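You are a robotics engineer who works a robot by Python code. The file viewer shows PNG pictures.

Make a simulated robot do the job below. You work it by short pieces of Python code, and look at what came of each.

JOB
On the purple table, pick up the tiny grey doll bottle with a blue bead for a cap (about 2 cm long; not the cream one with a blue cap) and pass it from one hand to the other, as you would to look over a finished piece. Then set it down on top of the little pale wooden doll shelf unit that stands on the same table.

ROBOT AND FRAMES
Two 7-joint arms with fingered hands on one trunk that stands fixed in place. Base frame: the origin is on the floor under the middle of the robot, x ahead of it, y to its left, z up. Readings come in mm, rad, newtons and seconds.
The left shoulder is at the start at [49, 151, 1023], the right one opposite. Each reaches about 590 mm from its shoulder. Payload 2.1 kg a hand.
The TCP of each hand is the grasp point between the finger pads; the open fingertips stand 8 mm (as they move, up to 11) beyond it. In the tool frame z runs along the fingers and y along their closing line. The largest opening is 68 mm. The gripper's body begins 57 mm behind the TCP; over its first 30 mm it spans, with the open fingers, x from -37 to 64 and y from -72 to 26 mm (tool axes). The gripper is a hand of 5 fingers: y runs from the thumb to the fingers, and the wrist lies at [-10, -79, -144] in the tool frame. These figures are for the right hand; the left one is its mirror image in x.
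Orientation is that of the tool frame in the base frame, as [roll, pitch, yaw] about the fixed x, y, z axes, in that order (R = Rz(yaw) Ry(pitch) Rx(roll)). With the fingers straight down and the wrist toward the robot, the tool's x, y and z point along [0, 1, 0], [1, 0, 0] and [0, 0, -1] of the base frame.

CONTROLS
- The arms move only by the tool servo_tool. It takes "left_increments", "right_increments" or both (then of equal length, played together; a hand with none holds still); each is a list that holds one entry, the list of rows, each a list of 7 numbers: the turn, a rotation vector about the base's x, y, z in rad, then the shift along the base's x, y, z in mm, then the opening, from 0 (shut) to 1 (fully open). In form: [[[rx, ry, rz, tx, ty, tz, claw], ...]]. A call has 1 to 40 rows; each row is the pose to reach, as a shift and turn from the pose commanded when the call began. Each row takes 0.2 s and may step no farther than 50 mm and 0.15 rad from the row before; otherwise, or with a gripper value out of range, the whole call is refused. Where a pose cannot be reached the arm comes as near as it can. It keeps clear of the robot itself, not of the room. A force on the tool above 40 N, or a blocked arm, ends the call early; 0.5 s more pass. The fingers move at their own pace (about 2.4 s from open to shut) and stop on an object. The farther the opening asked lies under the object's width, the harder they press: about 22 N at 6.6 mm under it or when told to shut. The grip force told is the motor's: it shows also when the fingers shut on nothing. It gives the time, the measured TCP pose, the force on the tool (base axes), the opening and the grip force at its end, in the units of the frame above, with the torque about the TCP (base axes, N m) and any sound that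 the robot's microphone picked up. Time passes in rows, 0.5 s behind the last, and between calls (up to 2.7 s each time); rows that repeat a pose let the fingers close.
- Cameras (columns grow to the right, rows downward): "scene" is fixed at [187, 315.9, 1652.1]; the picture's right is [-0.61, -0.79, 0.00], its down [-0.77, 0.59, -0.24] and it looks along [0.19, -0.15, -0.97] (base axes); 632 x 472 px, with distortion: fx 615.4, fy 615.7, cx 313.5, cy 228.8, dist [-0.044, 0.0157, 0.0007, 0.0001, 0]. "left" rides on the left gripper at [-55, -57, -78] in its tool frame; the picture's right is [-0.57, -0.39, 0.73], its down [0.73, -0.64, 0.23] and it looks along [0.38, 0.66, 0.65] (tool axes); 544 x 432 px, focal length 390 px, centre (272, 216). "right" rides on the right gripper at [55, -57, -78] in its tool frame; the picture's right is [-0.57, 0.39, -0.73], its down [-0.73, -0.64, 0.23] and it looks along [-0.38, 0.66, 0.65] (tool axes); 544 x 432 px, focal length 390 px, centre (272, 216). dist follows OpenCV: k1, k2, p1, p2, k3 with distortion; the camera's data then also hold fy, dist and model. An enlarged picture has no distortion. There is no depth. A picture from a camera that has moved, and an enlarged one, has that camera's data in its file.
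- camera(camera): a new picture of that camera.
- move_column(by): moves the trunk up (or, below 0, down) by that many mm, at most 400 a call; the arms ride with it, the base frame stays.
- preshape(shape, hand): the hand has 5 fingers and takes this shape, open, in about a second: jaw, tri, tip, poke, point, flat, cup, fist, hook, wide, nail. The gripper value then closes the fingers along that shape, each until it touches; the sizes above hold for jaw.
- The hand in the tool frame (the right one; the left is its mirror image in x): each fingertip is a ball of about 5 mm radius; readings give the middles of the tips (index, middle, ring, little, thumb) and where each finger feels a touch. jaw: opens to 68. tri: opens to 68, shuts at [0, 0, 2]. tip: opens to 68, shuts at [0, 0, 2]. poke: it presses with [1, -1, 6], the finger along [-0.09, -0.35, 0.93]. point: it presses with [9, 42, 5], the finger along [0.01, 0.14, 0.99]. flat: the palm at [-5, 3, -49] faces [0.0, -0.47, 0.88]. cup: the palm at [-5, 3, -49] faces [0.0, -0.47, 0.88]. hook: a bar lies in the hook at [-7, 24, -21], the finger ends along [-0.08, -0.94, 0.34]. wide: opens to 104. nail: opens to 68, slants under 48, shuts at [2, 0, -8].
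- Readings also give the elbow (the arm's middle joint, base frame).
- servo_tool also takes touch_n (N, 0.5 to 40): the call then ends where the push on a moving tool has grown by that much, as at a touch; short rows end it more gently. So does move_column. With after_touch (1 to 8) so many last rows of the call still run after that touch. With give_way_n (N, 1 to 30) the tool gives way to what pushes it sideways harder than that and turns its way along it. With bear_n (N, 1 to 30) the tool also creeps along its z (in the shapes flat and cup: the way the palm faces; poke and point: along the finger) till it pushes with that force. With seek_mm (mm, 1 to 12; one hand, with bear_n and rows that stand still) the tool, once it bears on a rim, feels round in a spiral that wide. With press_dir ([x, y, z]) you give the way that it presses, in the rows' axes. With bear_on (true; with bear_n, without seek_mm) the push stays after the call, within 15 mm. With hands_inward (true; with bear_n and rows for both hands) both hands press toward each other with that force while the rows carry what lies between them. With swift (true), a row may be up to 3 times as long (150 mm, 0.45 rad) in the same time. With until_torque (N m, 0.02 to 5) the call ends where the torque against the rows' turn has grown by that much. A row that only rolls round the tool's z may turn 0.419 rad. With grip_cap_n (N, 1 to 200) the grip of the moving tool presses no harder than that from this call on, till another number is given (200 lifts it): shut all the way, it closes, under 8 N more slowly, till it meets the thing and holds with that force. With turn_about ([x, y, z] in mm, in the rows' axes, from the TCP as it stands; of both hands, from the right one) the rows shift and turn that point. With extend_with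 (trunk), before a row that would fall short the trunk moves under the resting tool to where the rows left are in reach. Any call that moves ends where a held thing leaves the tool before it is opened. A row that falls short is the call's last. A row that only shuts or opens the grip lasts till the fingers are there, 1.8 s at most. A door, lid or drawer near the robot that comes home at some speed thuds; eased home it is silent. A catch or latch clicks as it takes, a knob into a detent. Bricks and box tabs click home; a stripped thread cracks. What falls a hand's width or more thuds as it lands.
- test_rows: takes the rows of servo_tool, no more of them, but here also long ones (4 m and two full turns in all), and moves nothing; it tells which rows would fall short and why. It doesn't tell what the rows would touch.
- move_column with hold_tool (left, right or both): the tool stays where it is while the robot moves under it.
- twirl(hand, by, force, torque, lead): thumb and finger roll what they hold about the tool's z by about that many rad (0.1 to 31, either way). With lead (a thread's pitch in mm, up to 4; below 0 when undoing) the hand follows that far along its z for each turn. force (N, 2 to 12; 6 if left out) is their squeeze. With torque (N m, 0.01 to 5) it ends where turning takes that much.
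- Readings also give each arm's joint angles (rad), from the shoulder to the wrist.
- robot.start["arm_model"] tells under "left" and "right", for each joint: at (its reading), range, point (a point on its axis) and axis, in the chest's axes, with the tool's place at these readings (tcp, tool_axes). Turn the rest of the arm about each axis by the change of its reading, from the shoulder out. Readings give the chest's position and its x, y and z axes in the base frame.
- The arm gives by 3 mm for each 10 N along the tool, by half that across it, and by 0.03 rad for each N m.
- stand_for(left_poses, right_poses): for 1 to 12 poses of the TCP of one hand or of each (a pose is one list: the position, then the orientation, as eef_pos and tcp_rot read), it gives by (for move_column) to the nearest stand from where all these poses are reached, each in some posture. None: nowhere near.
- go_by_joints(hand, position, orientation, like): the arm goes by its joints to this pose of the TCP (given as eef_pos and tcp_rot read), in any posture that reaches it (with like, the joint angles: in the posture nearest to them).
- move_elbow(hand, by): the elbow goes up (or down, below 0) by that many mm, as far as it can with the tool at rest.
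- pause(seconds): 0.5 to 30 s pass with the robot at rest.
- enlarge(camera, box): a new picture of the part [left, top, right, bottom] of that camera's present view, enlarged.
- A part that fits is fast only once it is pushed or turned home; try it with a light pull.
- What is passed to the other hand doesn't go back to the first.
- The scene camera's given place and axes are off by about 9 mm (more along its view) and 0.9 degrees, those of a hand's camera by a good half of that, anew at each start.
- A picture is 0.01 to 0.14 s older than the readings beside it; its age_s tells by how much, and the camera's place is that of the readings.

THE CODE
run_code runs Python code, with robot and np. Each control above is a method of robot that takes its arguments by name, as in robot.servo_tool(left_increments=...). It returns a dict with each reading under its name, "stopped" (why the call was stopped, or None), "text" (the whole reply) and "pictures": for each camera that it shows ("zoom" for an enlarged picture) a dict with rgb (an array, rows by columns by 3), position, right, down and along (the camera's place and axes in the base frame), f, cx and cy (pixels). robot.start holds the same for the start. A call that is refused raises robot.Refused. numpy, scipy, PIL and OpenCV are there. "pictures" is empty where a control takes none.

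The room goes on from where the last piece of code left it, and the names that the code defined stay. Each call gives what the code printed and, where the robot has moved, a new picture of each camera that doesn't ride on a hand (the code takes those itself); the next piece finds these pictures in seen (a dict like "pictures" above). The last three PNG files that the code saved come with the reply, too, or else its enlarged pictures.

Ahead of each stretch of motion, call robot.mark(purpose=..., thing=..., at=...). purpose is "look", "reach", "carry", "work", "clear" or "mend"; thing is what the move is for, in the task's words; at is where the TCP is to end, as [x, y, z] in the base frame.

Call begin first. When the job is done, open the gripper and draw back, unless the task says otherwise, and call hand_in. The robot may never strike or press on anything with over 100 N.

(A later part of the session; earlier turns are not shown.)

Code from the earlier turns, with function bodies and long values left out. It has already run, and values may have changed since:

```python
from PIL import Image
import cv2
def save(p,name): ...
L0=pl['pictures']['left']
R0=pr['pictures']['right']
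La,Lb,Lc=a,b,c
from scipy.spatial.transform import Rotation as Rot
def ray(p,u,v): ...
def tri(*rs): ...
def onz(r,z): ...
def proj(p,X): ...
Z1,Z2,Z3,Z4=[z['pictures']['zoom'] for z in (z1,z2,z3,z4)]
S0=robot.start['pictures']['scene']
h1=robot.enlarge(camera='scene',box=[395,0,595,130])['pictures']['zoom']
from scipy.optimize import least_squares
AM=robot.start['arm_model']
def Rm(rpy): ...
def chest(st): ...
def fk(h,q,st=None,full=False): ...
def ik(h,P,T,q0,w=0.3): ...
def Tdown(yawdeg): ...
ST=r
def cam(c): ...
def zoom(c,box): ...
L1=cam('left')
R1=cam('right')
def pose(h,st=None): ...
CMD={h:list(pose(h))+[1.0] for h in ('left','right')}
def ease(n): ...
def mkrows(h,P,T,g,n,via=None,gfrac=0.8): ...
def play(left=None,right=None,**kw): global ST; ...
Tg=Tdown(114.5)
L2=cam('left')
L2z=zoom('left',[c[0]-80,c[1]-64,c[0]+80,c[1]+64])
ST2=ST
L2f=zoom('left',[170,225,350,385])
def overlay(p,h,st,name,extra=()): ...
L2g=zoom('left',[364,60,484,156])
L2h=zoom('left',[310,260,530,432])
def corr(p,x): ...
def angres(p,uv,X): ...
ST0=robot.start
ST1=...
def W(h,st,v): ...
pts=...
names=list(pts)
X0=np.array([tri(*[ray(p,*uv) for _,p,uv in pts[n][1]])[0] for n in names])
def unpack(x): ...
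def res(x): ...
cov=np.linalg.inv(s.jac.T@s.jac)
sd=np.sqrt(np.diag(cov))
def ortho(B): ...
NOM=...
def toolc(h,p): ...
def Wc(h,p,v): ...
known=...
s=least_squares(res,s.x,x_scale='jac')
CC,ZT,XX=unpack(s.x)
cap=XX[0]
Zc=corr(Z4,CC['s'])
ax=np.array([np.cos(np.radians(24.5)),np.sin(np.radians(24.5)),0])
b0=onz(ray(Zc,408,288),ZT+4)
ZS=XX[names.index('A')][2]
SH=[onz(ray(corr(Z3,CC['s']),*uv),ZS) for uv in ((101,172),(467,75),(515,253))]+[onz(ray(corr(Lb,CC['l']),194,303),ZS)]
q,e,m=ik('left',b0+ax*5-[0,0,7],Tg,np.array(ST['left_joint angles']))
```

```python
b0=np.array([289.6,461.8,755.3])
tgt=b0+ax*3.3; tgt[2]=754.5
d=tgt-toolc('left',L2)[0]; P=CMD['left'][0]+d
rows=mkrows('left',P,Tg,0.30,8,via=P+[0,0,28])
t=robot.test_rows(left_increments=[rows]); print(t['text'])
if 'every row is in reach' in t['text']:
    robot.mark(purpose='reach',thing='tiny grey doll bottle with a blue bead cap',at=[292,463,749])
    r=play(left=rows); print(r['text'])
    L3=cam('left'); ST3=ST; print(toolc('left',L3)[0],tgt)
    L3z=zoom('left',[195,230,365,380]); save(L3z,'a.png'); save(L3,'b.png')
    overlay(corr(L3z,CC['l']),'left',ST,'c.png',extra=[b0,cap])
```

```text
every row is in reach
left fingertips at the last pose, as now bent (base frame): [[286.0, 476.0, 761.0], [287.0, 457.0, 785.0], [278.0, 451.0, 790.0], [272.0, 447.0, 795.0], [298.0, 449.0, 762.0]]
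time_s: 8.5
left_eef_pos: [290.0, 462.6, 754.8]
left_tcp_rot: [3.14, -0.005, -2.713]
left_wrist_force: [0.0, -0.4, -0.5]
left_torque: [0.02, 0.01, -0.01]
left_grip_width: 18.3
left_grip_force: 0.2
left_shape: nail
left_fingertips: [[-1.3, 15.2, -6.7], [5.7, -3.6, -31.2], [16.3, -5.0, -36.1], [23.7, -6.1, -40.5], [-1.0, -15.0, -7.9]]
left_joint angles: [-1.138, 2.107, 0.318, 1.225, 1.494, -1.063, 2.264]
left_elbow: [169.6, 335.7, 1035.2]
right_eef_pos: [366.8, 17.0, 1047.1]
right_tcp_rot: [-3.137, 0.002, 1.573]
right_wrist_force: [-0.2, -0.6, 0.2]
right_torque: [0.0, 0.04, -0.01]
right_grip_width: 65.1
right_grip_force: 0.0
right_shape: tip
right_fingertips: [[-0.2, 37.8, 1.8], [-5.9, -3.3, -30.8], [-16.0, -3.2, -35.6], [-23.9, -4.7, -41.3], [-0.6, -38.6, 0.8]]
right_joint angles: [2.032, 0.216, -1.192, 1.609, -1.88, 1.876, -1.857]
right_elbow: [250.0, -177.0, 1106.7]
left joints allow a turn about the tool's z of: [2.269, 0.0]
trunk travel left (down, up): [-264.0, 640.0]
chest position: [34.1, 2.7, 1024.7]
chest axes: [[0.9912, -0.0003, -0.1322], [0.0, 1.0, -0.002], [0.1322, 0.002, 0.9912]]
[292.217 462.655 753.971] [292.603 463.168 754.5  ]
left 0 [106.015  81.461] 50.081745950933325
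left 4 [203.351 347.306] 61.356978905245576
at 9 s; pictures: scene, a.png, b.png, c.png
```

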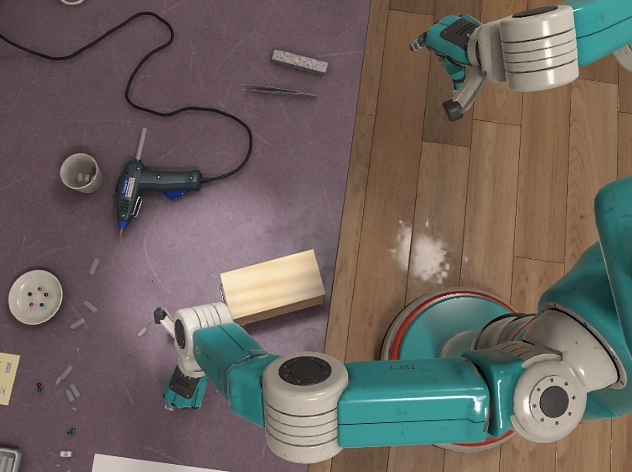

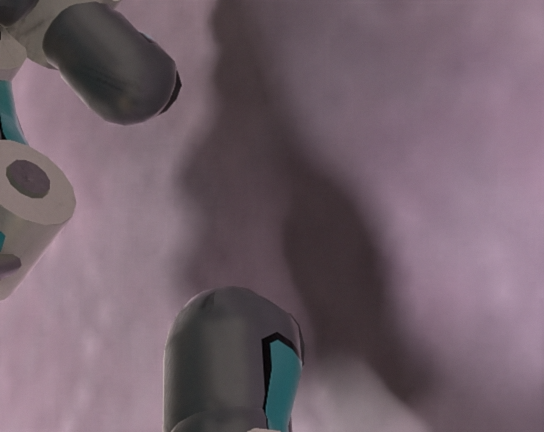

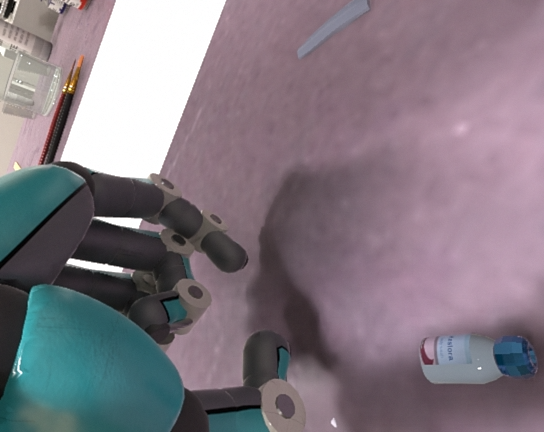

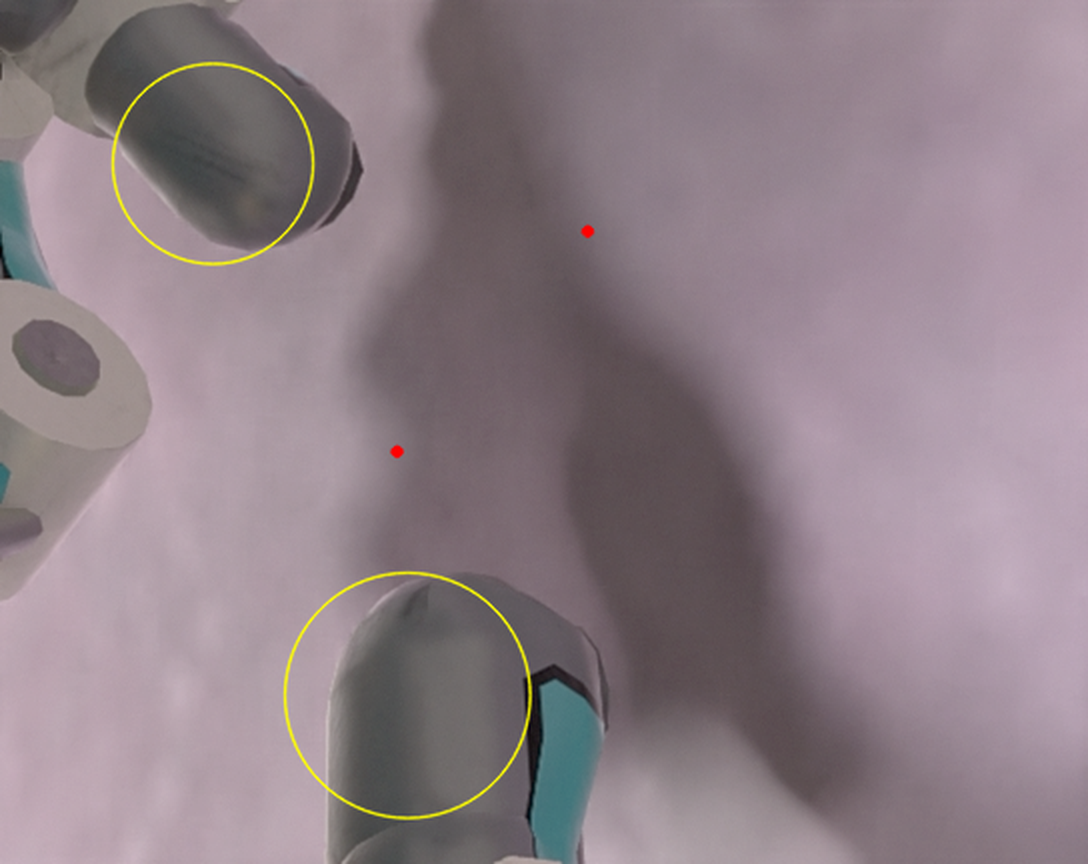

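```python
L4=cam('left'); save(L4,'a.png')
L4z=zoom('left',[404,300,544,412]); save(L4z,'b.png')
S4z=zoom('scene',[125,325,245,415]); save(S4z,'c.png')
print(toolc('left',L4)[0])
Lc3=corr(L3,CC['l'])
print(onz(ray(Lc3,516,356),ZT+4),onz(ray(Lc3,428,360),ZT+4),onz(ray(Lc3,334,422),ZT+.3),onz(ray(Lc3,299,53),ZT+.7))
```

```text
[292.217 462.655 753.971]
[348.724 439.669 755.342] [334.63  441.302 755.342] [307.868 432.692 751.642] [318.599 535.72  752.042]
at 9 s; pictures: a.png, b.png, c.png
```

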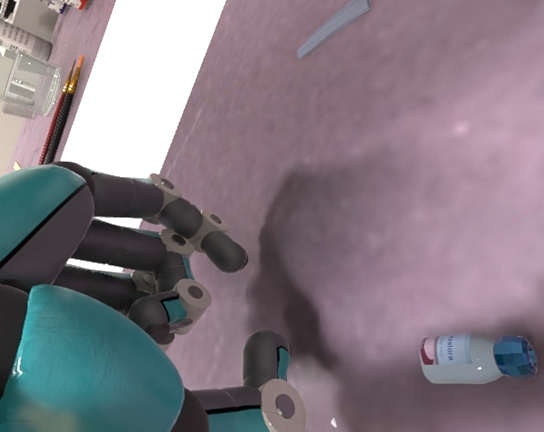

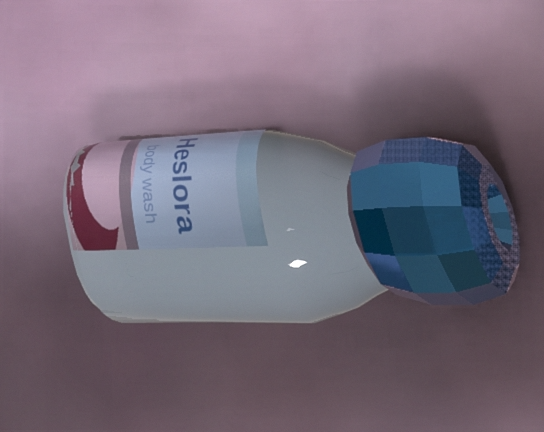

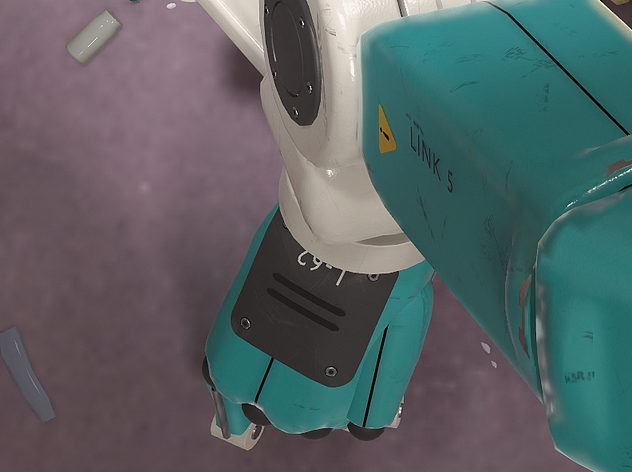

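```python
L4s=zoom('left',[280,0,400,96]); L4w=zoom('left',[294,368,374,432])
S5=zoom('scene',[130,240,340,420])
def fkframes(h,q,st):
    m=AM[h]; R=np.eye(3); axs=[]
    c,C=chest(st)
    for i in range(7):
        a=np.array(m['axis'][i]); a/=np.linalg.norm(a); axs.append(C@R@a); R=R@Rot.from_rotvec(a*(q[i]-m['at'][i])).as_matrix()
    return axs
def wristpts(h,P,T,a6,rad=32,hl=31):
    w=P+T@np.array([10 if h=='left' else -10,-79,-144.]); u=np.cross(a6,[0,0,1.]); u/=np.linalg.norm(u); v=np.cross(a6,u)
    return np.array([w]+[w+s*hl*a6+rad*(np.cos(t)*u+np.sin(t)*v) for s in (-1,1) for t in np.linspace(0,2*np.pi,36,endpoint=False)])
a6=fkframes('left',ST['left_joint angles'],ST)[5]
overlay(corr(S5,CC['s']),'left',ST,'a.png',extra=list(wristpts('left',*toolc('left',L4),a6))+SH)
a6r=fkframes('right',ST0['right_joint angles'],ST0)[5]
overlay(corr(h1,CC['s']),'right',ST0,'b.png',extra=wristpts('right',*toolc('right',R0),a6r))
Image.fromarray(np.hstack([L4s['rgb'],L4w['rgb']]).astype(np.uint8)).save('c.png')
```

```text
left 0 [175.942 411.021] 9.389606440107881
left 4 [204.883 359.677] 9.332099263992331
right 0 [ 39.462 194.479] 14.255280917872577
right 4 [193.718 342.122] 14.600088135181023
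at 9 s; pictures: a.png, b.png, c.png
```

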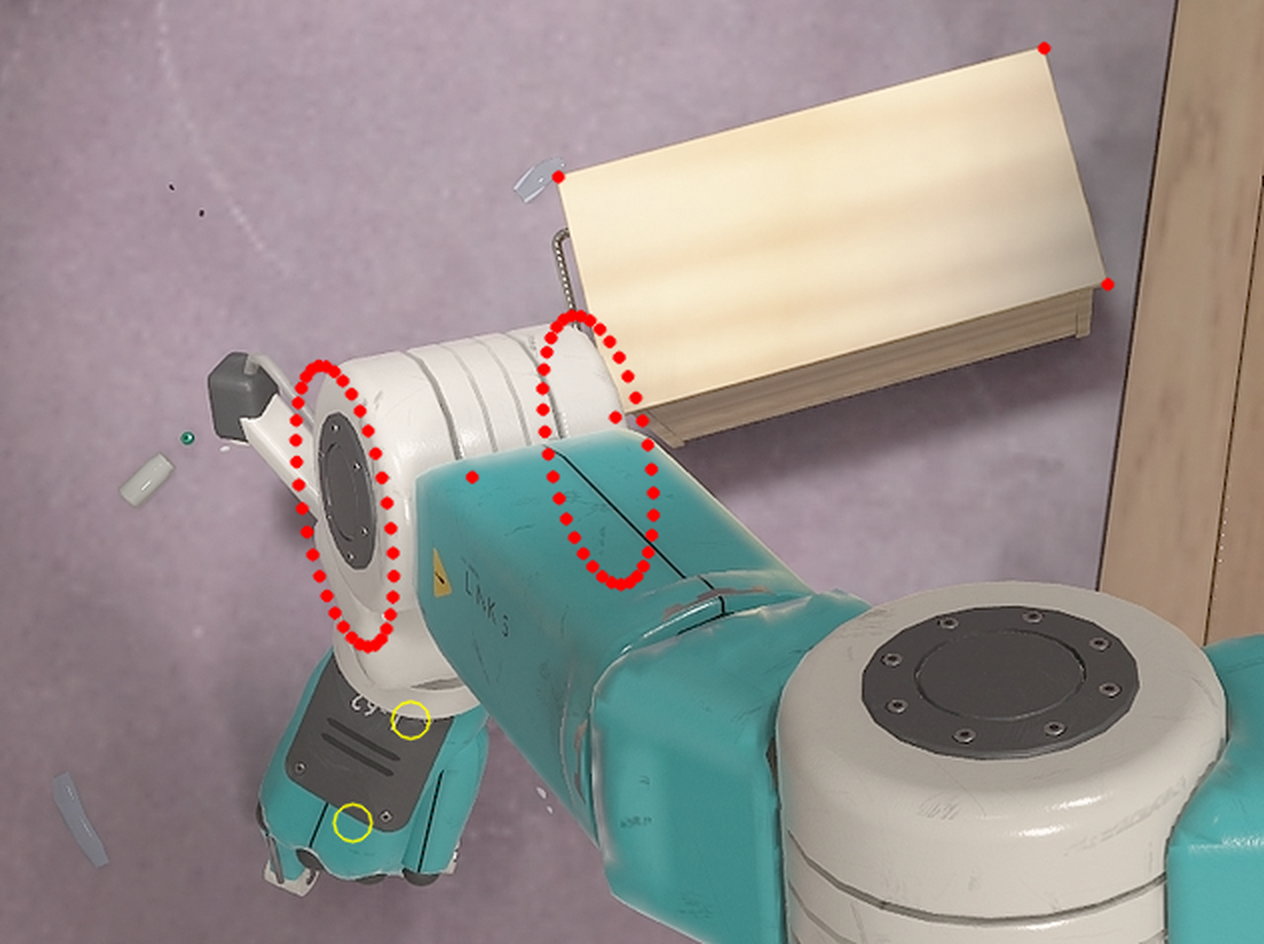

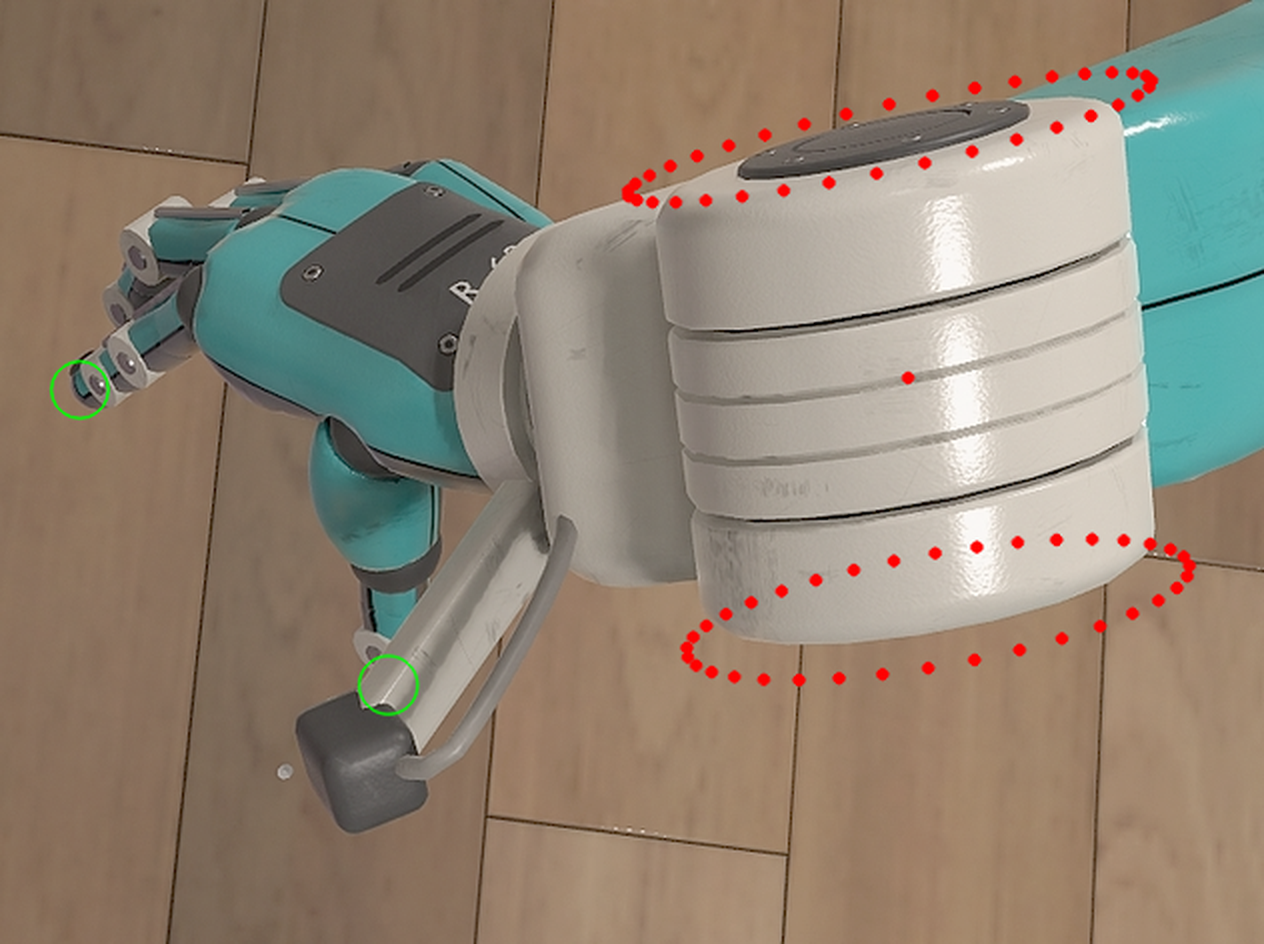

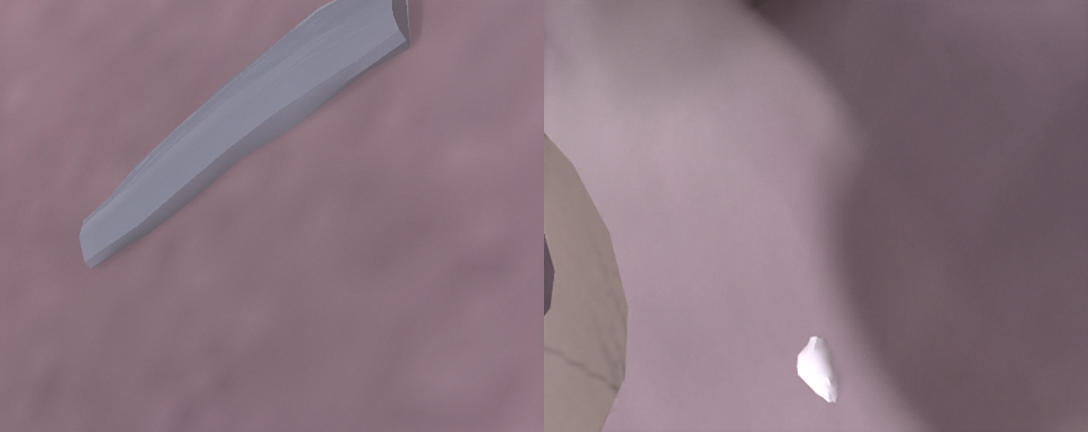

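```python
pts['speck'][1].append(('l',L4w,(274,369))); pts['s1'][1].append(('l',L4s,(86,246)))
s=least_squares(res,s.x,x_scale='jac'); CC,ZT,XX=unpack(s.x); print(CC,ZT,s.cost); print(dict(zip(names,XX)))
ZS=XX[names.index('A')][2]
SH=[onz(ray(corr(Z3,CC['s']),*uv),ZS) for uv in ((101,172),(467,75),(515,253))]+[onz(ray(corr(Lb,CC['l']),194,303),ZS)]
pc=corr(L4z,CC['l'])
def linedist(r,b,a):
    o,d=r; n=np.cross(d,a); return abs((b-o)@n)/np.linalg.norm(n)
def f(x):
    b=np.array([x[0],x[1],x[3]]); a=np.array([np.cos(x[2]),np.sin(x[2]),0])
    r=[linedist(ray(pc,*uv),b,a)-3.95 for uv in ((100,143),(260,130),(125,322),(310,323))]
    r+=list(angres(pc,(435,221),b+15.3*a)[0]); r.append((x[3]-ZT-3.95)*.1); return r
sb=least_squares(f,[333,441,-.1,755]); print(sb.x,np.degrees(sb.x[2]),sb.fun)
b1=sb.x[[0,1,3]]; a1=np.array([np.cos(sb.x[2]),np.sin(sb.x[2]),0])
PROF=[(0.3,3.9),(9.7,3.95),(12.4,2.2),(15.3,3.3),(17.8,1.8)]
def bottlepts(b,a,n=24):
    u=np.cross(a,[0.3,0.2,1.]); u/=np.linalg.norm(u); v=np.cross(a,u)
    return [b+s_*a+r_*(np.cos(t)*u+np.sin(t)*v) for s_,r_ in PROF for t in np.linspace(0,2*np.pi,n,endpoint=False)]
overlay(pc,[],ST,'a.png',extra=bottlepts(b1,a1))
shc=np.mean(SH,0); e1=(SH[0]-SH[1]); hl1=np.linalg.norm(e1)/2; e1/=2*hl1; e2=np.cross(e1,[0,0,1.]); print(shc,e1,e2,hl1)
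def shelfdist(X):
    d=np.atleast_2d(X)-shc; q=np.c_[abs(d@e1)-hl1,abs(d@e2)-31.5,d[:,2]]
    return np.linalg.norm(np.maximum(q,0),axis=1)+np.minimum(q.max(1),0)
yaw1=np.degrees(sb.x[2])+90
for lean in (0,10,15,20,25):
    T=Tdown(yaw1)@Rot.from_rotvec([0,-np.radians(lean),0]).as_matrix()
    P=b1+a1*4.8+[0,0,1]-T@np.array([-1.6,0,-7.8])
    q,e,m=ik('left',P,T,np.array(ST['left_joint angles'])); a6=fkframes('left',q,ST)[5]
    wp=wristpts('left',P,T,a6,29,30); fl=P+T@np.array([10,-55,-112.]); cm=P+T@np.array([-58,-58,-76.])
    print(lean,P,q,round(e,1),round(m,2),'wrist',wp[0],shelfdist(wp).min().round(1),'flange',shelfdist(fl)-32,'cam',shelfdist(cm)-14,'cap dir in tool',T.T@a1)
```

```text
{'l': array([ 5.952, -3.237,  2.263, -0.009, -0.001, -0.002]), 'r': array([ 0.393, -2.355,  1.556, -0.004,  0.003, -0.003]), 's': array([-0.114, -1.485,  2.148,  0.   , -0.002,  0.002])} 749.1533633387354 14.57007398931189
{'cap': array([303.233, 468.776, 753.144]), 'speck': array([306.253, 431.951, 749.479]), 's1': array([317.177, 539.282, 749.838]), 's2': array([344.105, 535.589, 749.91 ]), 'paper': array([295.937, 619.986, 749.46 ]), 'green': array([398.111, 456.767, 750.77 ]), 'red': array([423.685, 632.502, 752.081]), 'sp2': array([448.566, 418.583, 749.612]), 'A': array([374.684, 330.914, 841.25 ]), 'tw': array([537.032,  44.269, 750.187])}
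[333.435 441.459  -0.126 753.433] -7.191356792451122 [-0.001  0.047  0.024 -0.011 -0.008 -0.034  0.033]
[321.122 283.489 841.25 ] [0.381 0.925 0.   ] [ 0.925 -0.381  0.   ] 64.22386227944767
0 [336.609 441.058 746.633] [-1.122  2.23   0.176  1.296  1.319 -0.718  2.111] 0.0 0.03 wrist [316.799 363.932 890.633] 9.8 flange [5.335] cam [32.602] cap dir in tool [-1. -0.  0.]
10 [337.977 440.886 746.474] [-1.104  2.03   0.323  1.415  0.965 -0.737  2.319] 0.0 0.05 wrist [293.509 366.87  886.55 ] 19.1 flange [8.393] cam [29.272] cap dir in tool [-0.985 -0.     0.174]
15 [338.666 440.799 746.485] [-1.109  1.953  0.369  1.461  0.816 -0.727  2.422] 0.0 0.04 wrist [282.217 368.295 882.99 ] 27.9 flange [12.248] cam [27.469] cap dir in tool [-0.966 -0.     0.259]
20 [339.352 440.712 746.557] [-1.122  1.889  0.404  1.497  0.671 -0.707  2.536] 0.0 0.03 wrist [271.276 369.675 878.452] 38.7 flange [17.188] cam [25.593] cap dir in tool [-0.94  -0.     0.342]
25 [340.029 440.627 746.688] [-1.122  1.851  0.393  1.525  0.52  -0.675  2.689] 0.0 0.03 wrist [260.769 371.001 872.97 ] 36.9 flange [22.89] cam [23.658] cap dir in tool [-0.906 -0.     0.423]
at 9 s; pictures: a.png
```

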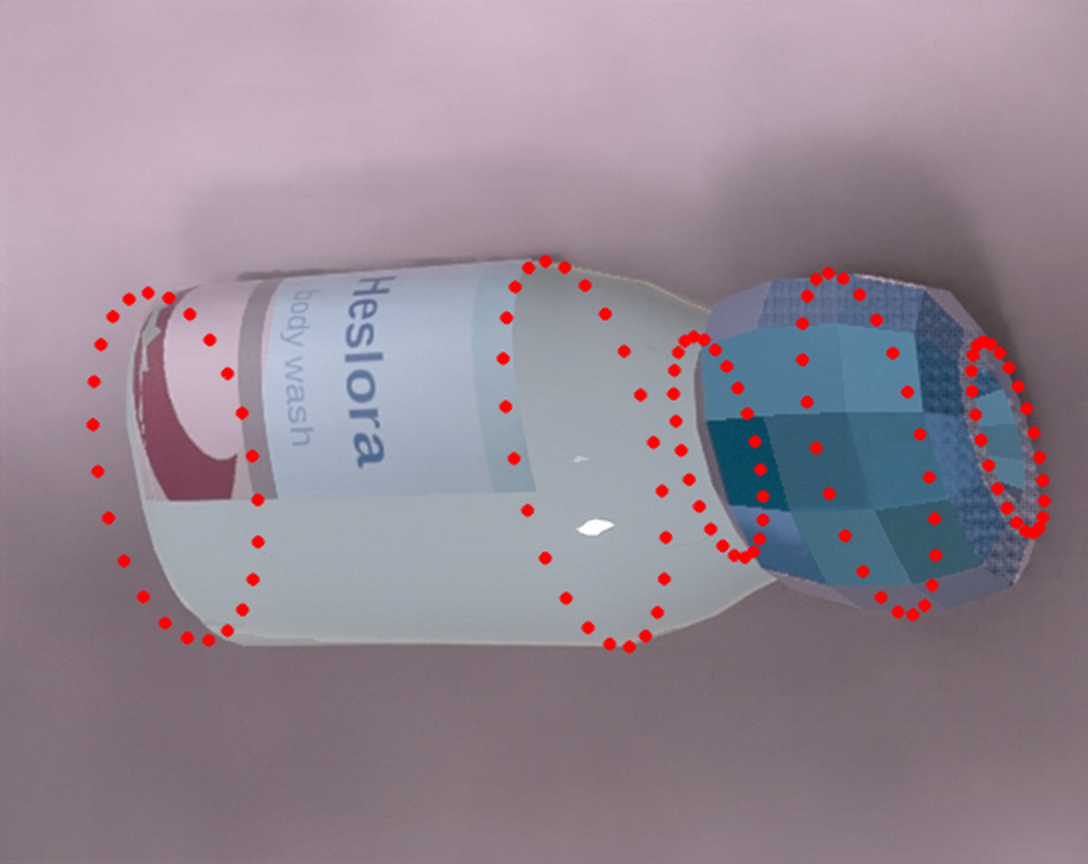

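```python
Tg=Tdown(yaw1)@Rot.from_rotvec([0,-np.radians(20),0]).as_matrix()
Pg=b1+a1*5.0+[0,0,1]-Tg@np.array([-1.6,0,-7.8])
off=CMD['left'][0]-toolc('left',L4)[0]; print(off)
P=Pg+[0,0,6]+off
rows=mkrows('left',P,Tg,0.30,9,via=[326,444,790])
q=np.array(ST['left_joint angles']); cl=[]
for e in rows:
    Pp=CMD['left'][0]+e[3:6]; Tp=Rot.from_rotvec(e[:3]).as_matrix()@CMD['left'][1]
    q,_,_=ik('left',Pp,Tp,q); a6=fkframes('left',q,ST)[5]
    cl.append((shelfdist(wristpts('left',Pp,Tp,a6,29,30)).min(),shelfdist(Pp+Tp@np.array([10,-55,-112.]))[0]-32))
print(np.array(cl).T)
t=robot.test_rows(left_increments=[rows]); print(t['text'])
if 'every row is in reach' in t['text'] and np.min(cl)>12:
    robot.mark(purpose='reach',thing='tiny grey doll bottle with a blue bead cap',at=[float(x) for x in Pg])
    r=play(left=rows); print(r['text'])
    L5=cam('left'); ST5=ST; print(toolc('left',L5)[0],Pg)
    L5z=zoom('left',[195,230,365,380]); save(L5,'b.png')
    overlay(corr(L5z,CC['l']),[],ST,'c.png',extra=bottlepts(b1,a1,12))
```

```text
[-0.613  0.738 -0.762]
[[25.836 29.308 33.507 36.279 36.76  35.979 35.775 37.932 41.559]
 [27.515 26.953 26.612 25.83  24.077 21.619 19.488 18.628 19.004]]
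every row is in reach
left fingertips at the last pose, as now bent (base frame): [[339.0, 455.0, 760.0], [322.0, 439.0, 780.0], [310.0, 439.0, 781.0], [301.0, 439.0, 783.0], [335.0, 426.0, 761.0]]
time_s: 11.5
left_eef_pos: [338.2, 439.7, 754.3]
left_tcp_rot: [3.139, 0.342, 3.016]
left_wrist_force: [0.7, -0.3, -0.3]
left_torque: [0.01, -0.02, 0.01]
left_grip_width: 18.3
left_grip_force: 0.0
left_shape: nail
left_fingertips: [[-1.3, 15.2, -6.7], [5.7, -3.6, -31.2], [16.3, -5.0, -36.1], [23.7, -6.1, -40.5], [-1.0, -15.0, -7.9]]
left_joint angles: [-0.97, 1.909, 0.244, 1.552, 0.682, -0.714, 2.564]
left_elbow: [131.1, 352.6, 1037.3]
right_eef_pos: [366.7, 17.0, 1047.2]
right_tcp_rot: [-3.139, 0.002, 1.573]
right_wrist_force: [0.4, 0.0, 0.5]
right_torque: [0.04, -0.01, -0.04]
right_grip_width: 64.9
right_grip_force: 0.0
right_shape: tip
right_fingertips: [[-0.2, 37.8, 1.8], [-5.9, -3.3, -30.8], [-16.0, -3.2, -35.6], [-23.9, -4.7, -41.3], [-0.6, -38.6, 0.8]]
right_joint angles: [2.032, 0.216, -1.192, 1.609, -1.88, 1.876, -1.859]
right_elbow: [250.0, -177.0, 1106.7]
left joints allow a turn about the tool's z of: [0.873, -0.873]
trunk travel left (down, up): [-264.0, 640.0]
chest position: [33.8, 2.8, 1024.7]
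chest axes: [[0.9913, -0.0003, -0.1318], [0.0, 1.0, -0.0021], [0.1318, 0.0021, 0.9913]]
[338.79  440.636 754.317] [339.55  440.687 746.557]
at 12 s; pictures: scene, b.png, c.png
```

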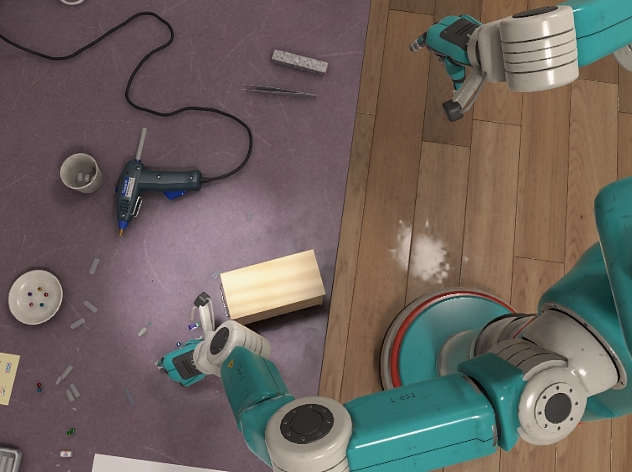

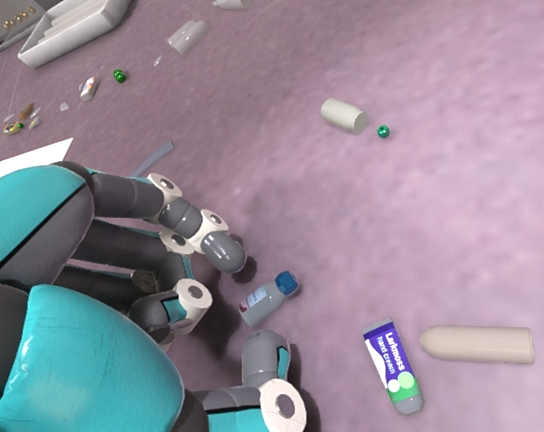

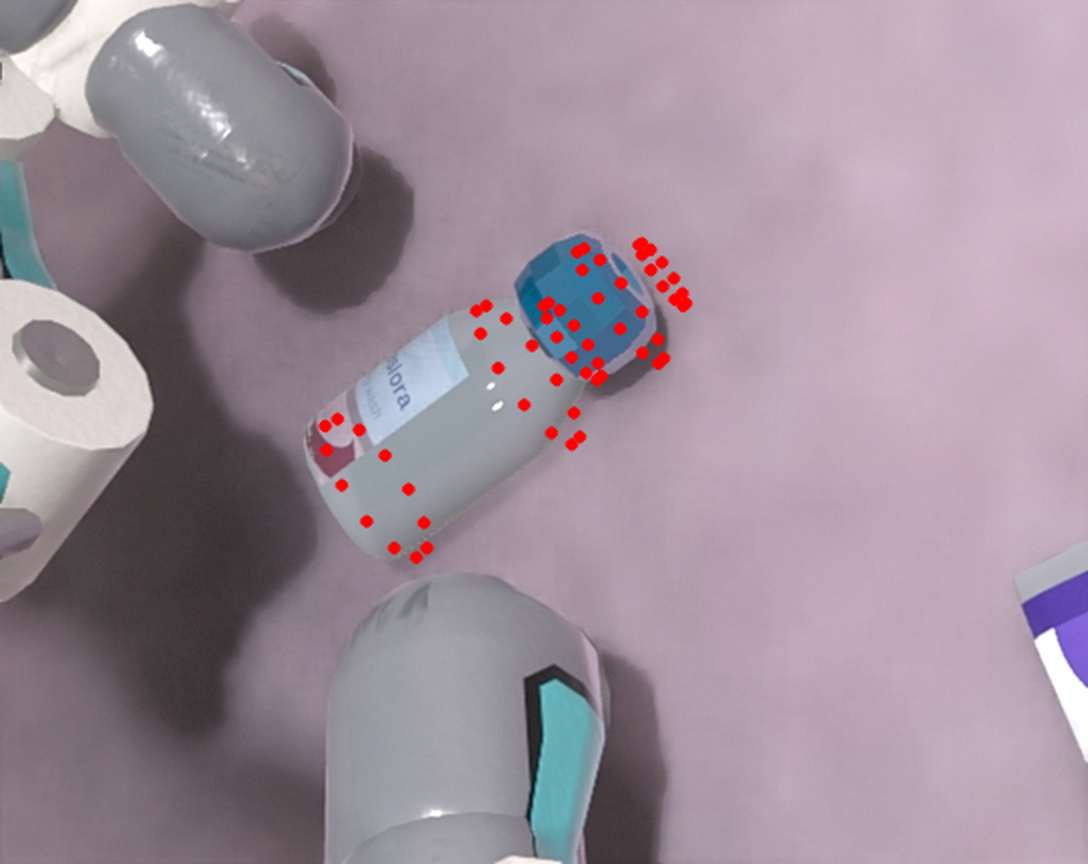

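```python
pts['green'][1].append(('l',L5,(383.5,131.5))); pts['paper'][1].append(('l',L5,(73,138)))
pts['cap2']=(4,[('l',L4z,(435,221)),('l',L5z,(292.5,153))]); names=list(pts)
s=least_squares(res,np.r_[s.x,b1+15.3*a1],x_scale='jac'); CC,ZT,XX=unpack(s.x); print(CC,ZT,s.cost,XX[-1],XX[names.index('A')])
capn=onz(ray(corr(L5z,CC['l']),292.5,153),ZT+4); b2=capn-15*a1; print(b2)
Pg=b2+a1*4.6+[0,0,1]-Tg@np.array([-1.6,0,-7.8]); d=Pg-toolc('left',L5)[0]; print(Pg,d)
rows=[[0,0,0,d[0]*min(1,k/2),d[1]*min(1,k/2),z,0.30] for k,z in enumerate([-2,-3.6,-4.8,-5.8,-6.6,-7.4,-8.2,-9,-9.8,-10.6],1)]
r=play(left=rows,touch_n=2.5); print(r['text'])
L6=cam('left'); print(toolc('left',L6)[0]); L6z=zoom('left',[195,230,365,380]); overlay(corr(L6z,CC['l']),[],ST,'c.png',extra=bottlepts(b2-.3*a1,a1,12))
```

```text
{'l': array([ 5.796, -3.576,  4.13 , -0.014, -0.   , -0.005]), 'r': array([ 0.47 , -2.029,  0.69 , -0.   ,  0.002, -0.001]), 's': array([-1.868, -0.009,  4.898,  0.001, -0.002, -0.003])} 749.2378491890657 22.748894677974285 [347.533 440.688 753.54 ] [374.419 332.178 841.391]
[332.307 443.064 753.238]
[338.026 442.342 746.361] [-0.764  1.706 -7.956]
time_s: 13.2
left_eef_pos: [337.6, 442.0, 749.1]
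left_tcp_rot: [3.139, 0.342, 3.016]
left_wrist_force: [0.0, -0.6, -0.1]
left_torque: [-0.02, -0.01, 0.01]
left_grip_width: 20.7
left_grip_force: 0.0
left_shape: nail
left_fingertips: [[-1.3, 15.2, -6.7], [5.7, -3.6, -31.2], [16.3, -5.0, -36.1], [23.7, -6.1, -40.5], [-0.9, -16.0, -7.5]]
left_touch: [-, -, -, -, [1.8, -12.5, -2.9]]
left_joint angles: [-1.025, 1.923, 0.265, 1.518, 0.674, -0.686, 2.59]
left_elbow: [134.6, 355.2, 1036.0]
right_eef_pos: [366.5, 17.0, 1047.2]
right_tcp_rot: [-3.139, 0.002, 1.573]
right_wrist_force: [0.6, 0.5, -0.2]
right_torque: [0.02, 0.04, -0.02]
right_grip_width: 64.9
right_grip_force: 0.0
right_shape: tip
right_fingertips: [[-0.2, 37.8, 1.8], [-5.9, -3.3, -30.8], [-16.0, -3.2, -35.6], [-23.9, -4.7, -41.3], [-0.6, -38.6, 0.8]]
right_joint angles: [2.032, 0.216, -1.192, 1.607, -1.88, 1.874, -1.859]
right_elbow: [250.0, -177.0, 1106.7]
left joints allow a turn about the tool's z of: [0.698, -0.698]
trunk travel left (down, up): [-264.0, 640.0]
chest position: [33.6, 2.6, 1024.7]
chest axes: [[0.9913, -0.0002, -0.1316], [0.0, 1.0, -0.002], [0.1316, 0.002, 0.9913]]
stopped in row 6 (left hand): the force on the tool changed by as much as was asked; the commanded pose now lies on the row's line, as far along as the tool got
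[339.07  440.973 747.846]
at 13 s; pictures: scene, c.png
```

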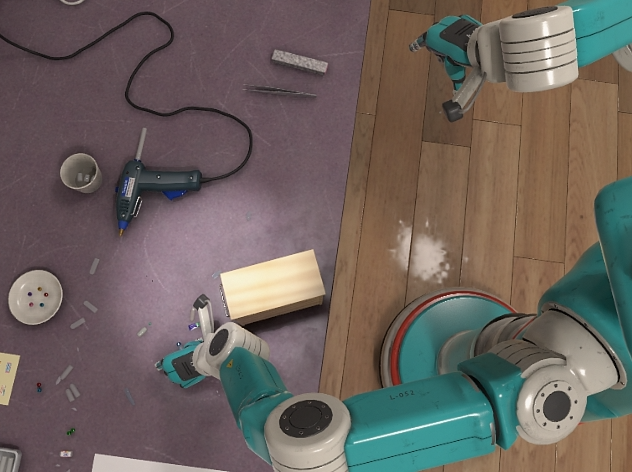

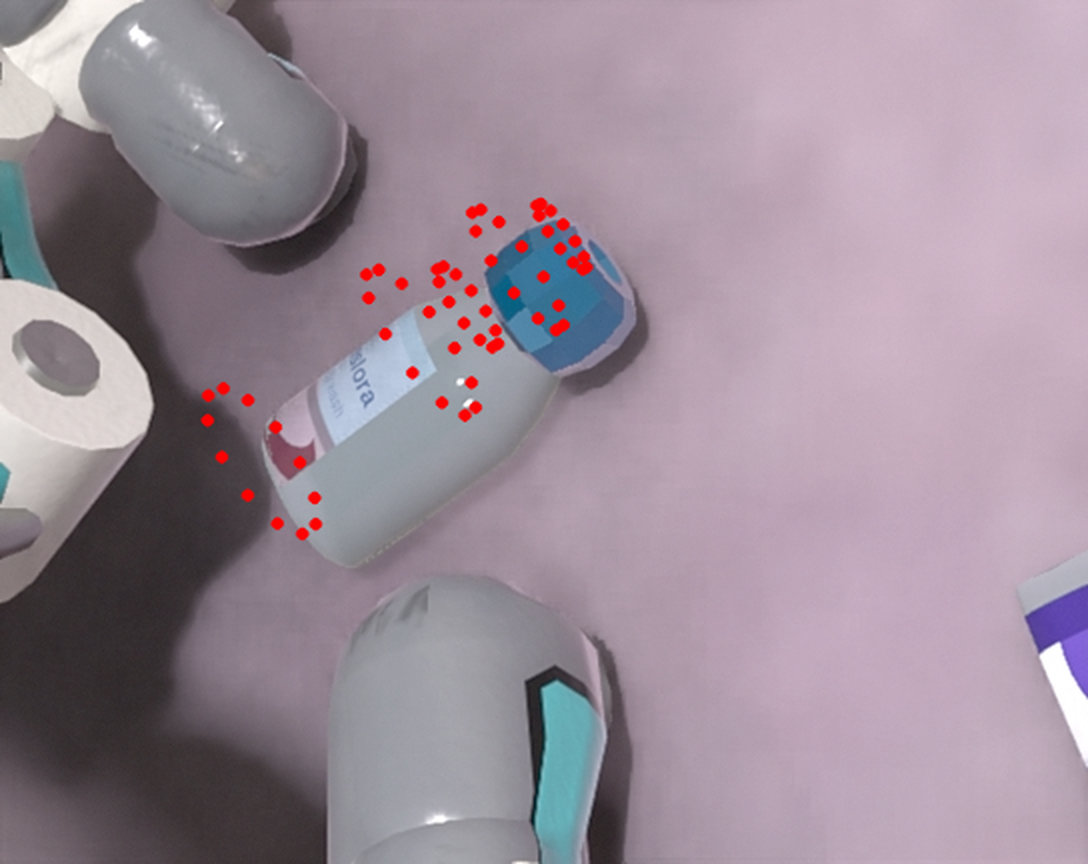

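```python
Pt,Tt=toolc('left',L6); zt=(Pt+Tt@np.array([1.8,-12.5,-2.9]))[2]; print(zt)
for C in (CC['l'],np.array([5.972,-2.762,3.064,-0.007,-0.002,-0.001])):
    pc=corr(L6z,C); capn=onz(ray(pc,280,148),zt+4); b=capn-14.9*a1
    m=Pt+Tt@np.array([-1.6,0,-7.8]); print('along',(m-b)@a1,'across',(m-b)@Tt[:,1],'up',(m-b)[2])
```

```text
749.9563302561199
along 4.400618532848018 across 1.7547546072940094 up 1.7741607840982851
along 4.566248671203865 across 1.997451192625001 up 1.7741607840982851
at 13 s; pictures: none, as the robot has not moved
```

```python
rows=[[0,0,0,0,-1.0,0,0.30]]*3+[[0,0,0,0,-1.0,0,0.0]]*4
r=play(left=rows,bear_n=3,press_dir=[0,0,-1],grip_cap_n=5); print(r['text'])
L7=cam('left'); print(toolc('left',L7)[0]); L7z=zoom('left',[195,230,365,380]); overlay(corr(L7z,CC['l']),[],ST,'c.png')
```

```text
time_s: 15.8
left_eef_pos: [338.8, 442.1, 747.2]
left_tcp_rot: [3.139, 0.342, 3.016]
left_wrist_force: [0.7, -0.5, 3.0]
left_mean force: [-0.06, 0.01, 2.71]
left_torque: [-0.02, 0.01, 0.01]
left_grip_width: 3.6
left_grip_force: 5.0
left_shape: nail
left_fingertips: [[-3.2, 4.3, -6.6], [6.3, -1.9, -35.4], [16.7, -4.2, -41.5], [23.5, -4.6, -45.2], [-1.7, -8.5, -8.2]]
left_touch: [[-2.8, 2.6, -5.5], -, -, -, [-1.5, -5.8, -5.3]]
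left_joint angles: [-1.035, 1.925, 0.271, 1.518, 0.67, -0.686, 2.599]
left_elbow: [133.7, 353.2, 1031.7]
right_eef_pos: [366.6, 16.9, 1047.2]
right_tcp_rot: [-3.139, 0.002, 1.573]
right_wrist_force: [0.4, -0.8, -0.9]
right_mean force: [0.1, -0.08, -0.04]
right_torque: [-0.02, 0.02, 0.01]
right_grip_width: 64.9
right_grip_force: 0.0
right_shape: tip
right_fingertips: [[-0.2, 37.8, 1.8], [-5.9, -3.3, -30.8], [-16.0, -3.2, -35.6], [-23.9, -4.7, -41.3], [-0.6, -38.6, 0.8]]
right_joint angles: [2.032, 0.215, -1.192, 1.606, -1.881, 1.874, -1.859]
right_elbow: [250.0, -174.7, 1103.8]
left joints allow a turn about the tool's z of: [0.698, -0.698]
trunk travel left (down, up): [-264.0, 640.0]
chest position: [33.3, 1.6, 1024.7]
chest axes: [[0.9913, -0.0002, -0.1315], [0.0, 1.0, -0.0017], [0.1315, 0.0017, 0.9913]]
[338.514 442.119 747.022]
at 16 s; pictures: scene, c.png
```

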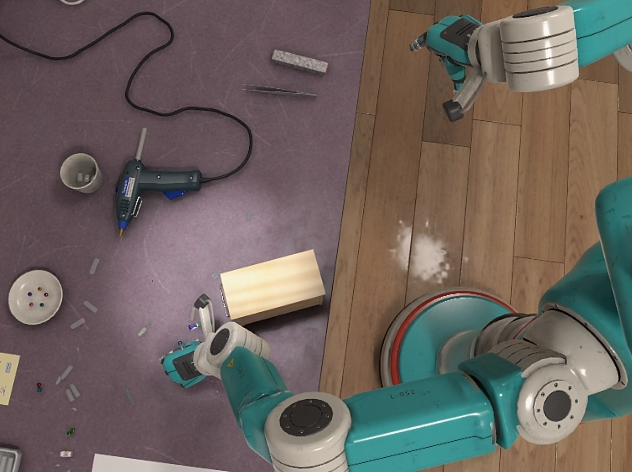

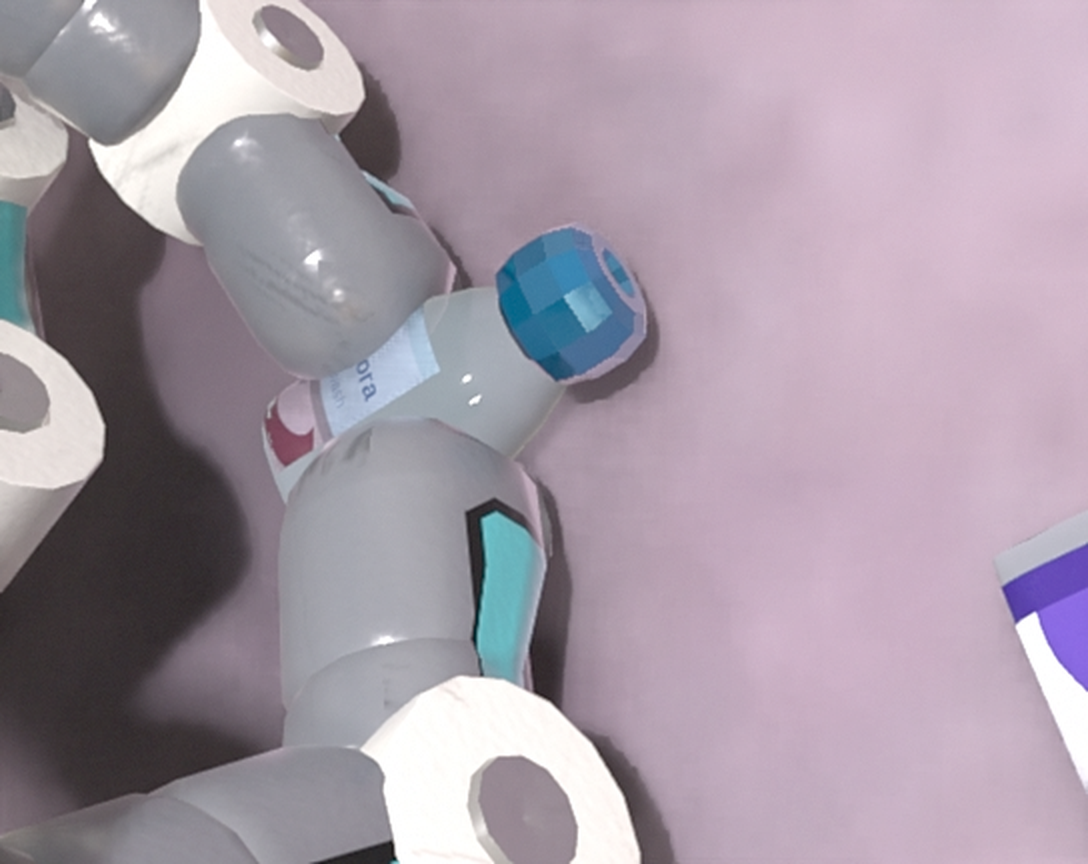

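```python
import time
ST7=ST
aL=np.array([-0.94,0,0.342]); cL=np.array([-2.2,-1.6,-6.3])
zR=-aL; yR=-np.array([0.342,0,0.94]); RLR=ortho(np.c_[np.cross(yR,zR),yR,zR]); pLR=cL+aL*6.5-zR*2
def rod(a,t):
    K=np.array([[0,-a[2],a[1]],[a[2],0,-a[0]],[-a[1],a[0],0]]); return np.eye(3)+np.sin(t)*K+(1-np.cos(t))*K@K
MM={h:(np.array(AM[h]['point']),np.array([np.array(a)/np.linalg.norm(a) for a in AM[h]['axis']]),np.array(AM[h]['at']),np.array(AM[h]['tcp']),ortho(np.array(AM[h]['tool_axes']).T)) for h in AM}
cC,CCh=chest(ST); CCh=ortho(CCh)
def fk(h,q,st=None,full=False):
    ps,as_,at,tcp,TA=MM[h]; R=CCh; t=cC; out=[]
    for i in range(7):
        if full: out.append(R@ps[i]+t)
        Ri=rod(as_[i],q[i]-at[i]); t=R@(ps[i]-Ri@ps[i])+t; R=R@Ri
    return (R@tcp+t,R@TA,out) if full else (R@tcp+t,R@TA)
qL0=np.array(ST['left_joint angles']); qR0=np.array(ST['right_joint angles']); rg=np.array(AM['left']['range'])
def lim(q,m=0.35): return np.maximum(0,m-np.minimum(q-rg[:,0],rg[:,1]-q))
def rv(A): return Rot.from_matrix(A).as_rotvec()
PL0,TL0=pose('left'); PR0,TR0=pose('right')
for dl in (0,-15,-30):
    for yaw in (20,40,60,80):
        Pp=shc+e1*dl+[0,0,14]; q,e,m=ik('right',Pp,Tdown(yaw),qR0); print(dl,yaw,q,round(e,1),round(m,2))
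Tpl=Tdown(55)
def cost(x):
    qL,qR=x[:7],x[7:]; PL,TL,pl=fk('left',qL,full=True); PR,TR,pr=fk('right',qR,full=True)
    r=list(PL+TL@pLR-PR)+list(200*rv(TL@RLR@TR.T))
    r+=list(3*rv(TL@TL0.T))+list(3*rv(TR@TR0.T))+list(3*rv(TR@Tpl.T))+list(1.0*(qL-qL0))+list(1.5*(qR-qR0))+list(30*lim(qL))+list(30*lim(qR))
    r+=list((PL-[375,255,940])*[.08,.08,.05]); r.append(20*max(0,0.8-qR[3]))
    r+=[0.3*max(0,920-pl[5][2]),0.3*max(0,920-pr[5][2])]
    return np.array(r)
rng=np.random.default_rng(0); sols=[]; t0=time.time()
for k in range(6):
    x0=np.clip(np.r_[qL0,qR0]+rng.normal(0,.5,14)*(k>0),np.r_[rg[:,0],rg[:,0]],np.r_[rg[:,1],rg[:,1]])
    so=least_squares(cost,x0,max_nfev=150); sols.append(so)
    PL,TL,pl=fk('left',so.x[:7],full=True); PR,TR,pr=fk('right',so.x[7:],full=True)
    print(round(so.cost,1),so.x,PL,'wL',pl[5],'wR',pr[5],'eR',pr[3],'zR',TR[:,2],'yR',TR[:,1],[np.linalg.norm(rv(A)).round(2) for A in (TL@TL0.T,TR@TR0.T,TR@Tpl.T)])
print(time.time()-t0)
```

```text
0 20 [ 1.532 -0.371 -1.571  1.274 -2.397  1.205 -1.758] 73.3 0.03
0 40 [ 1.539 -0.371 -1.571  1.215 -2.295  1.025 -2.109] 57.8 0.03
0 60 [ 1.553 -0.371 -1.571  1.131 -2.078  0.861 -2.55 ] 49.1 0.03
0 80 [ 1.599 -0.371 -1.618  1.082 -1.792  0.748 -2.972] 50.4 0.03
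-15 20 [ 1.538 -0.371 -1.571  1.297 -2.387  1.251 -1.749] 62.0 0.03
-15 40 [ 1.547 -0.371 -1.571  1.235 -2.285  1.068 -2.1  ] 46.0 0.03
-15 60 [ 1.562 -0.371 -1.571  1.146 -2.066  0.899 -2.544] 36.9 0.03
-15 80 [ 1.616 -0.371 -1.627  1.09  -1.766  0.774 -2.972] 38.3 0.03
-30 20 [ 1.543 -0.371 -1.571  1.322 -2.378  1.299 -1.738] 50.9 0.03
-30 40 [ 1.555 -0.371 -1.571  1.258 -2.276  1.113 -2.089] 34.4 0.03
-30 60 [ 1.572 -0.371 -1.571  1.162 -2.056  0.938 -2.536] 24.8 0.03
-30 80 [ 1.638 -0.371 -1.643  1.099 -1.731  0.795 -2.972] 26.5 0.03
34.4 [-0.804  2.219  0.194  1.13   0.378  1.388  2.655  1.596 -0.072 -1.522
  1.307 -2.163  0.251 -2.403] [360.797 236.255 942.111] wL [ 347.458  388.31  1003.576] wR [ 328.202   82.458 1004.151] eR [ 264.188 -110.347 1001.458] zR [ 0.064  0.684 -0.727] yR [0.416 0.643 0.643] [np.float64(1.86), np.float64(1.33), np.float64(0.77)]
34.4 [-0.804  2.219  0.194  1.13   0.378  1.388  2.655  1.596 -0.072 -1.522
  1.307 -2.163  0.251 -2.403] [360.796 236.257 942.112] wL [ 347.46   388.311 1003.581] wR [ 328.197   82.459 1004.146] eR [ 264.188 -110.347 1001.456] zR [ 0.064  0.684 -0.727] yR [0.416 0.643 0.643] [np.float64(1.86), np.float64(1.33), np.float64(0.77)]
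34.4 [-0.804  2.219  0.194  1.13   0.378  1.388  2.655  1.596 -0.072 -1.522
  1.307 -2.163  0.251 -2.403] [360.797 236.255 942.111] wL [ 347.458  388.311 1003.576] wR [ 328.203   82.458 1004.151] eR [ 264.188 -110.347 1001.463] zR [ 0.064  0.684 -0.727] yR [0.416 0.643 0.643] [np.float64(1.86), np.float64(1.33), np.float64(0.77)]
34.4 [-0.804  2.219  0.194  1.13   0.378  1.388  2.655  1.596 -0.072 -1.522
  1.307 -2.163  0.251 -2.403] [360.797 236.257 942.112] wL [ 347.459  388.311 1003.579] wR [ 328.201   82.458 1004.148] eR [ 264.19  -110.347 1001.474] zR [ 0.064  0.684 -0.727] yR [0.416 0.643 0.643] [np.float64(1.86), np.float64(1.33), np.float64(0.77)]
44.4 [-0.804  2.235  0.068  1.204 -2.523 -1.413 -0.652  1.67  -0.083 -1.53
  1.307 -1.933  0.364 -2.652] [357.419 230.756 942.248] wL [335.356 389.131 981.063] wR [ 326.135   85.673 1023.188] eR [ 264.662 -107.883 1017.234] zR [ 0.086  0.58  -0.81 ] yR [0.355 0.742 0.569] [np.float64(1.91), np.float64(1.32), np.float64(0.66)]
212.9 [-0.234  2.223  0.267  2.079  0.529  0.583  2.657 -0.875  2.471  1.262
  2.134 -2.514  0.117 -1.739] [ 317.147   74.015 1025.925] wL [ 288.667  229.285 1072.366] wR [ 275.299  -77.367 1091.29 ] eR [ 210.244 -268.252 1115.972] zR [ 0.197  0.636 -0.746] yR [0.264 0.698 0.665] [np.float64(1.91), np.float64(1.4), np.float64(0.77)]
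0.9013075828552246
at 16 s; pictures: none, as the robot has not moved
```

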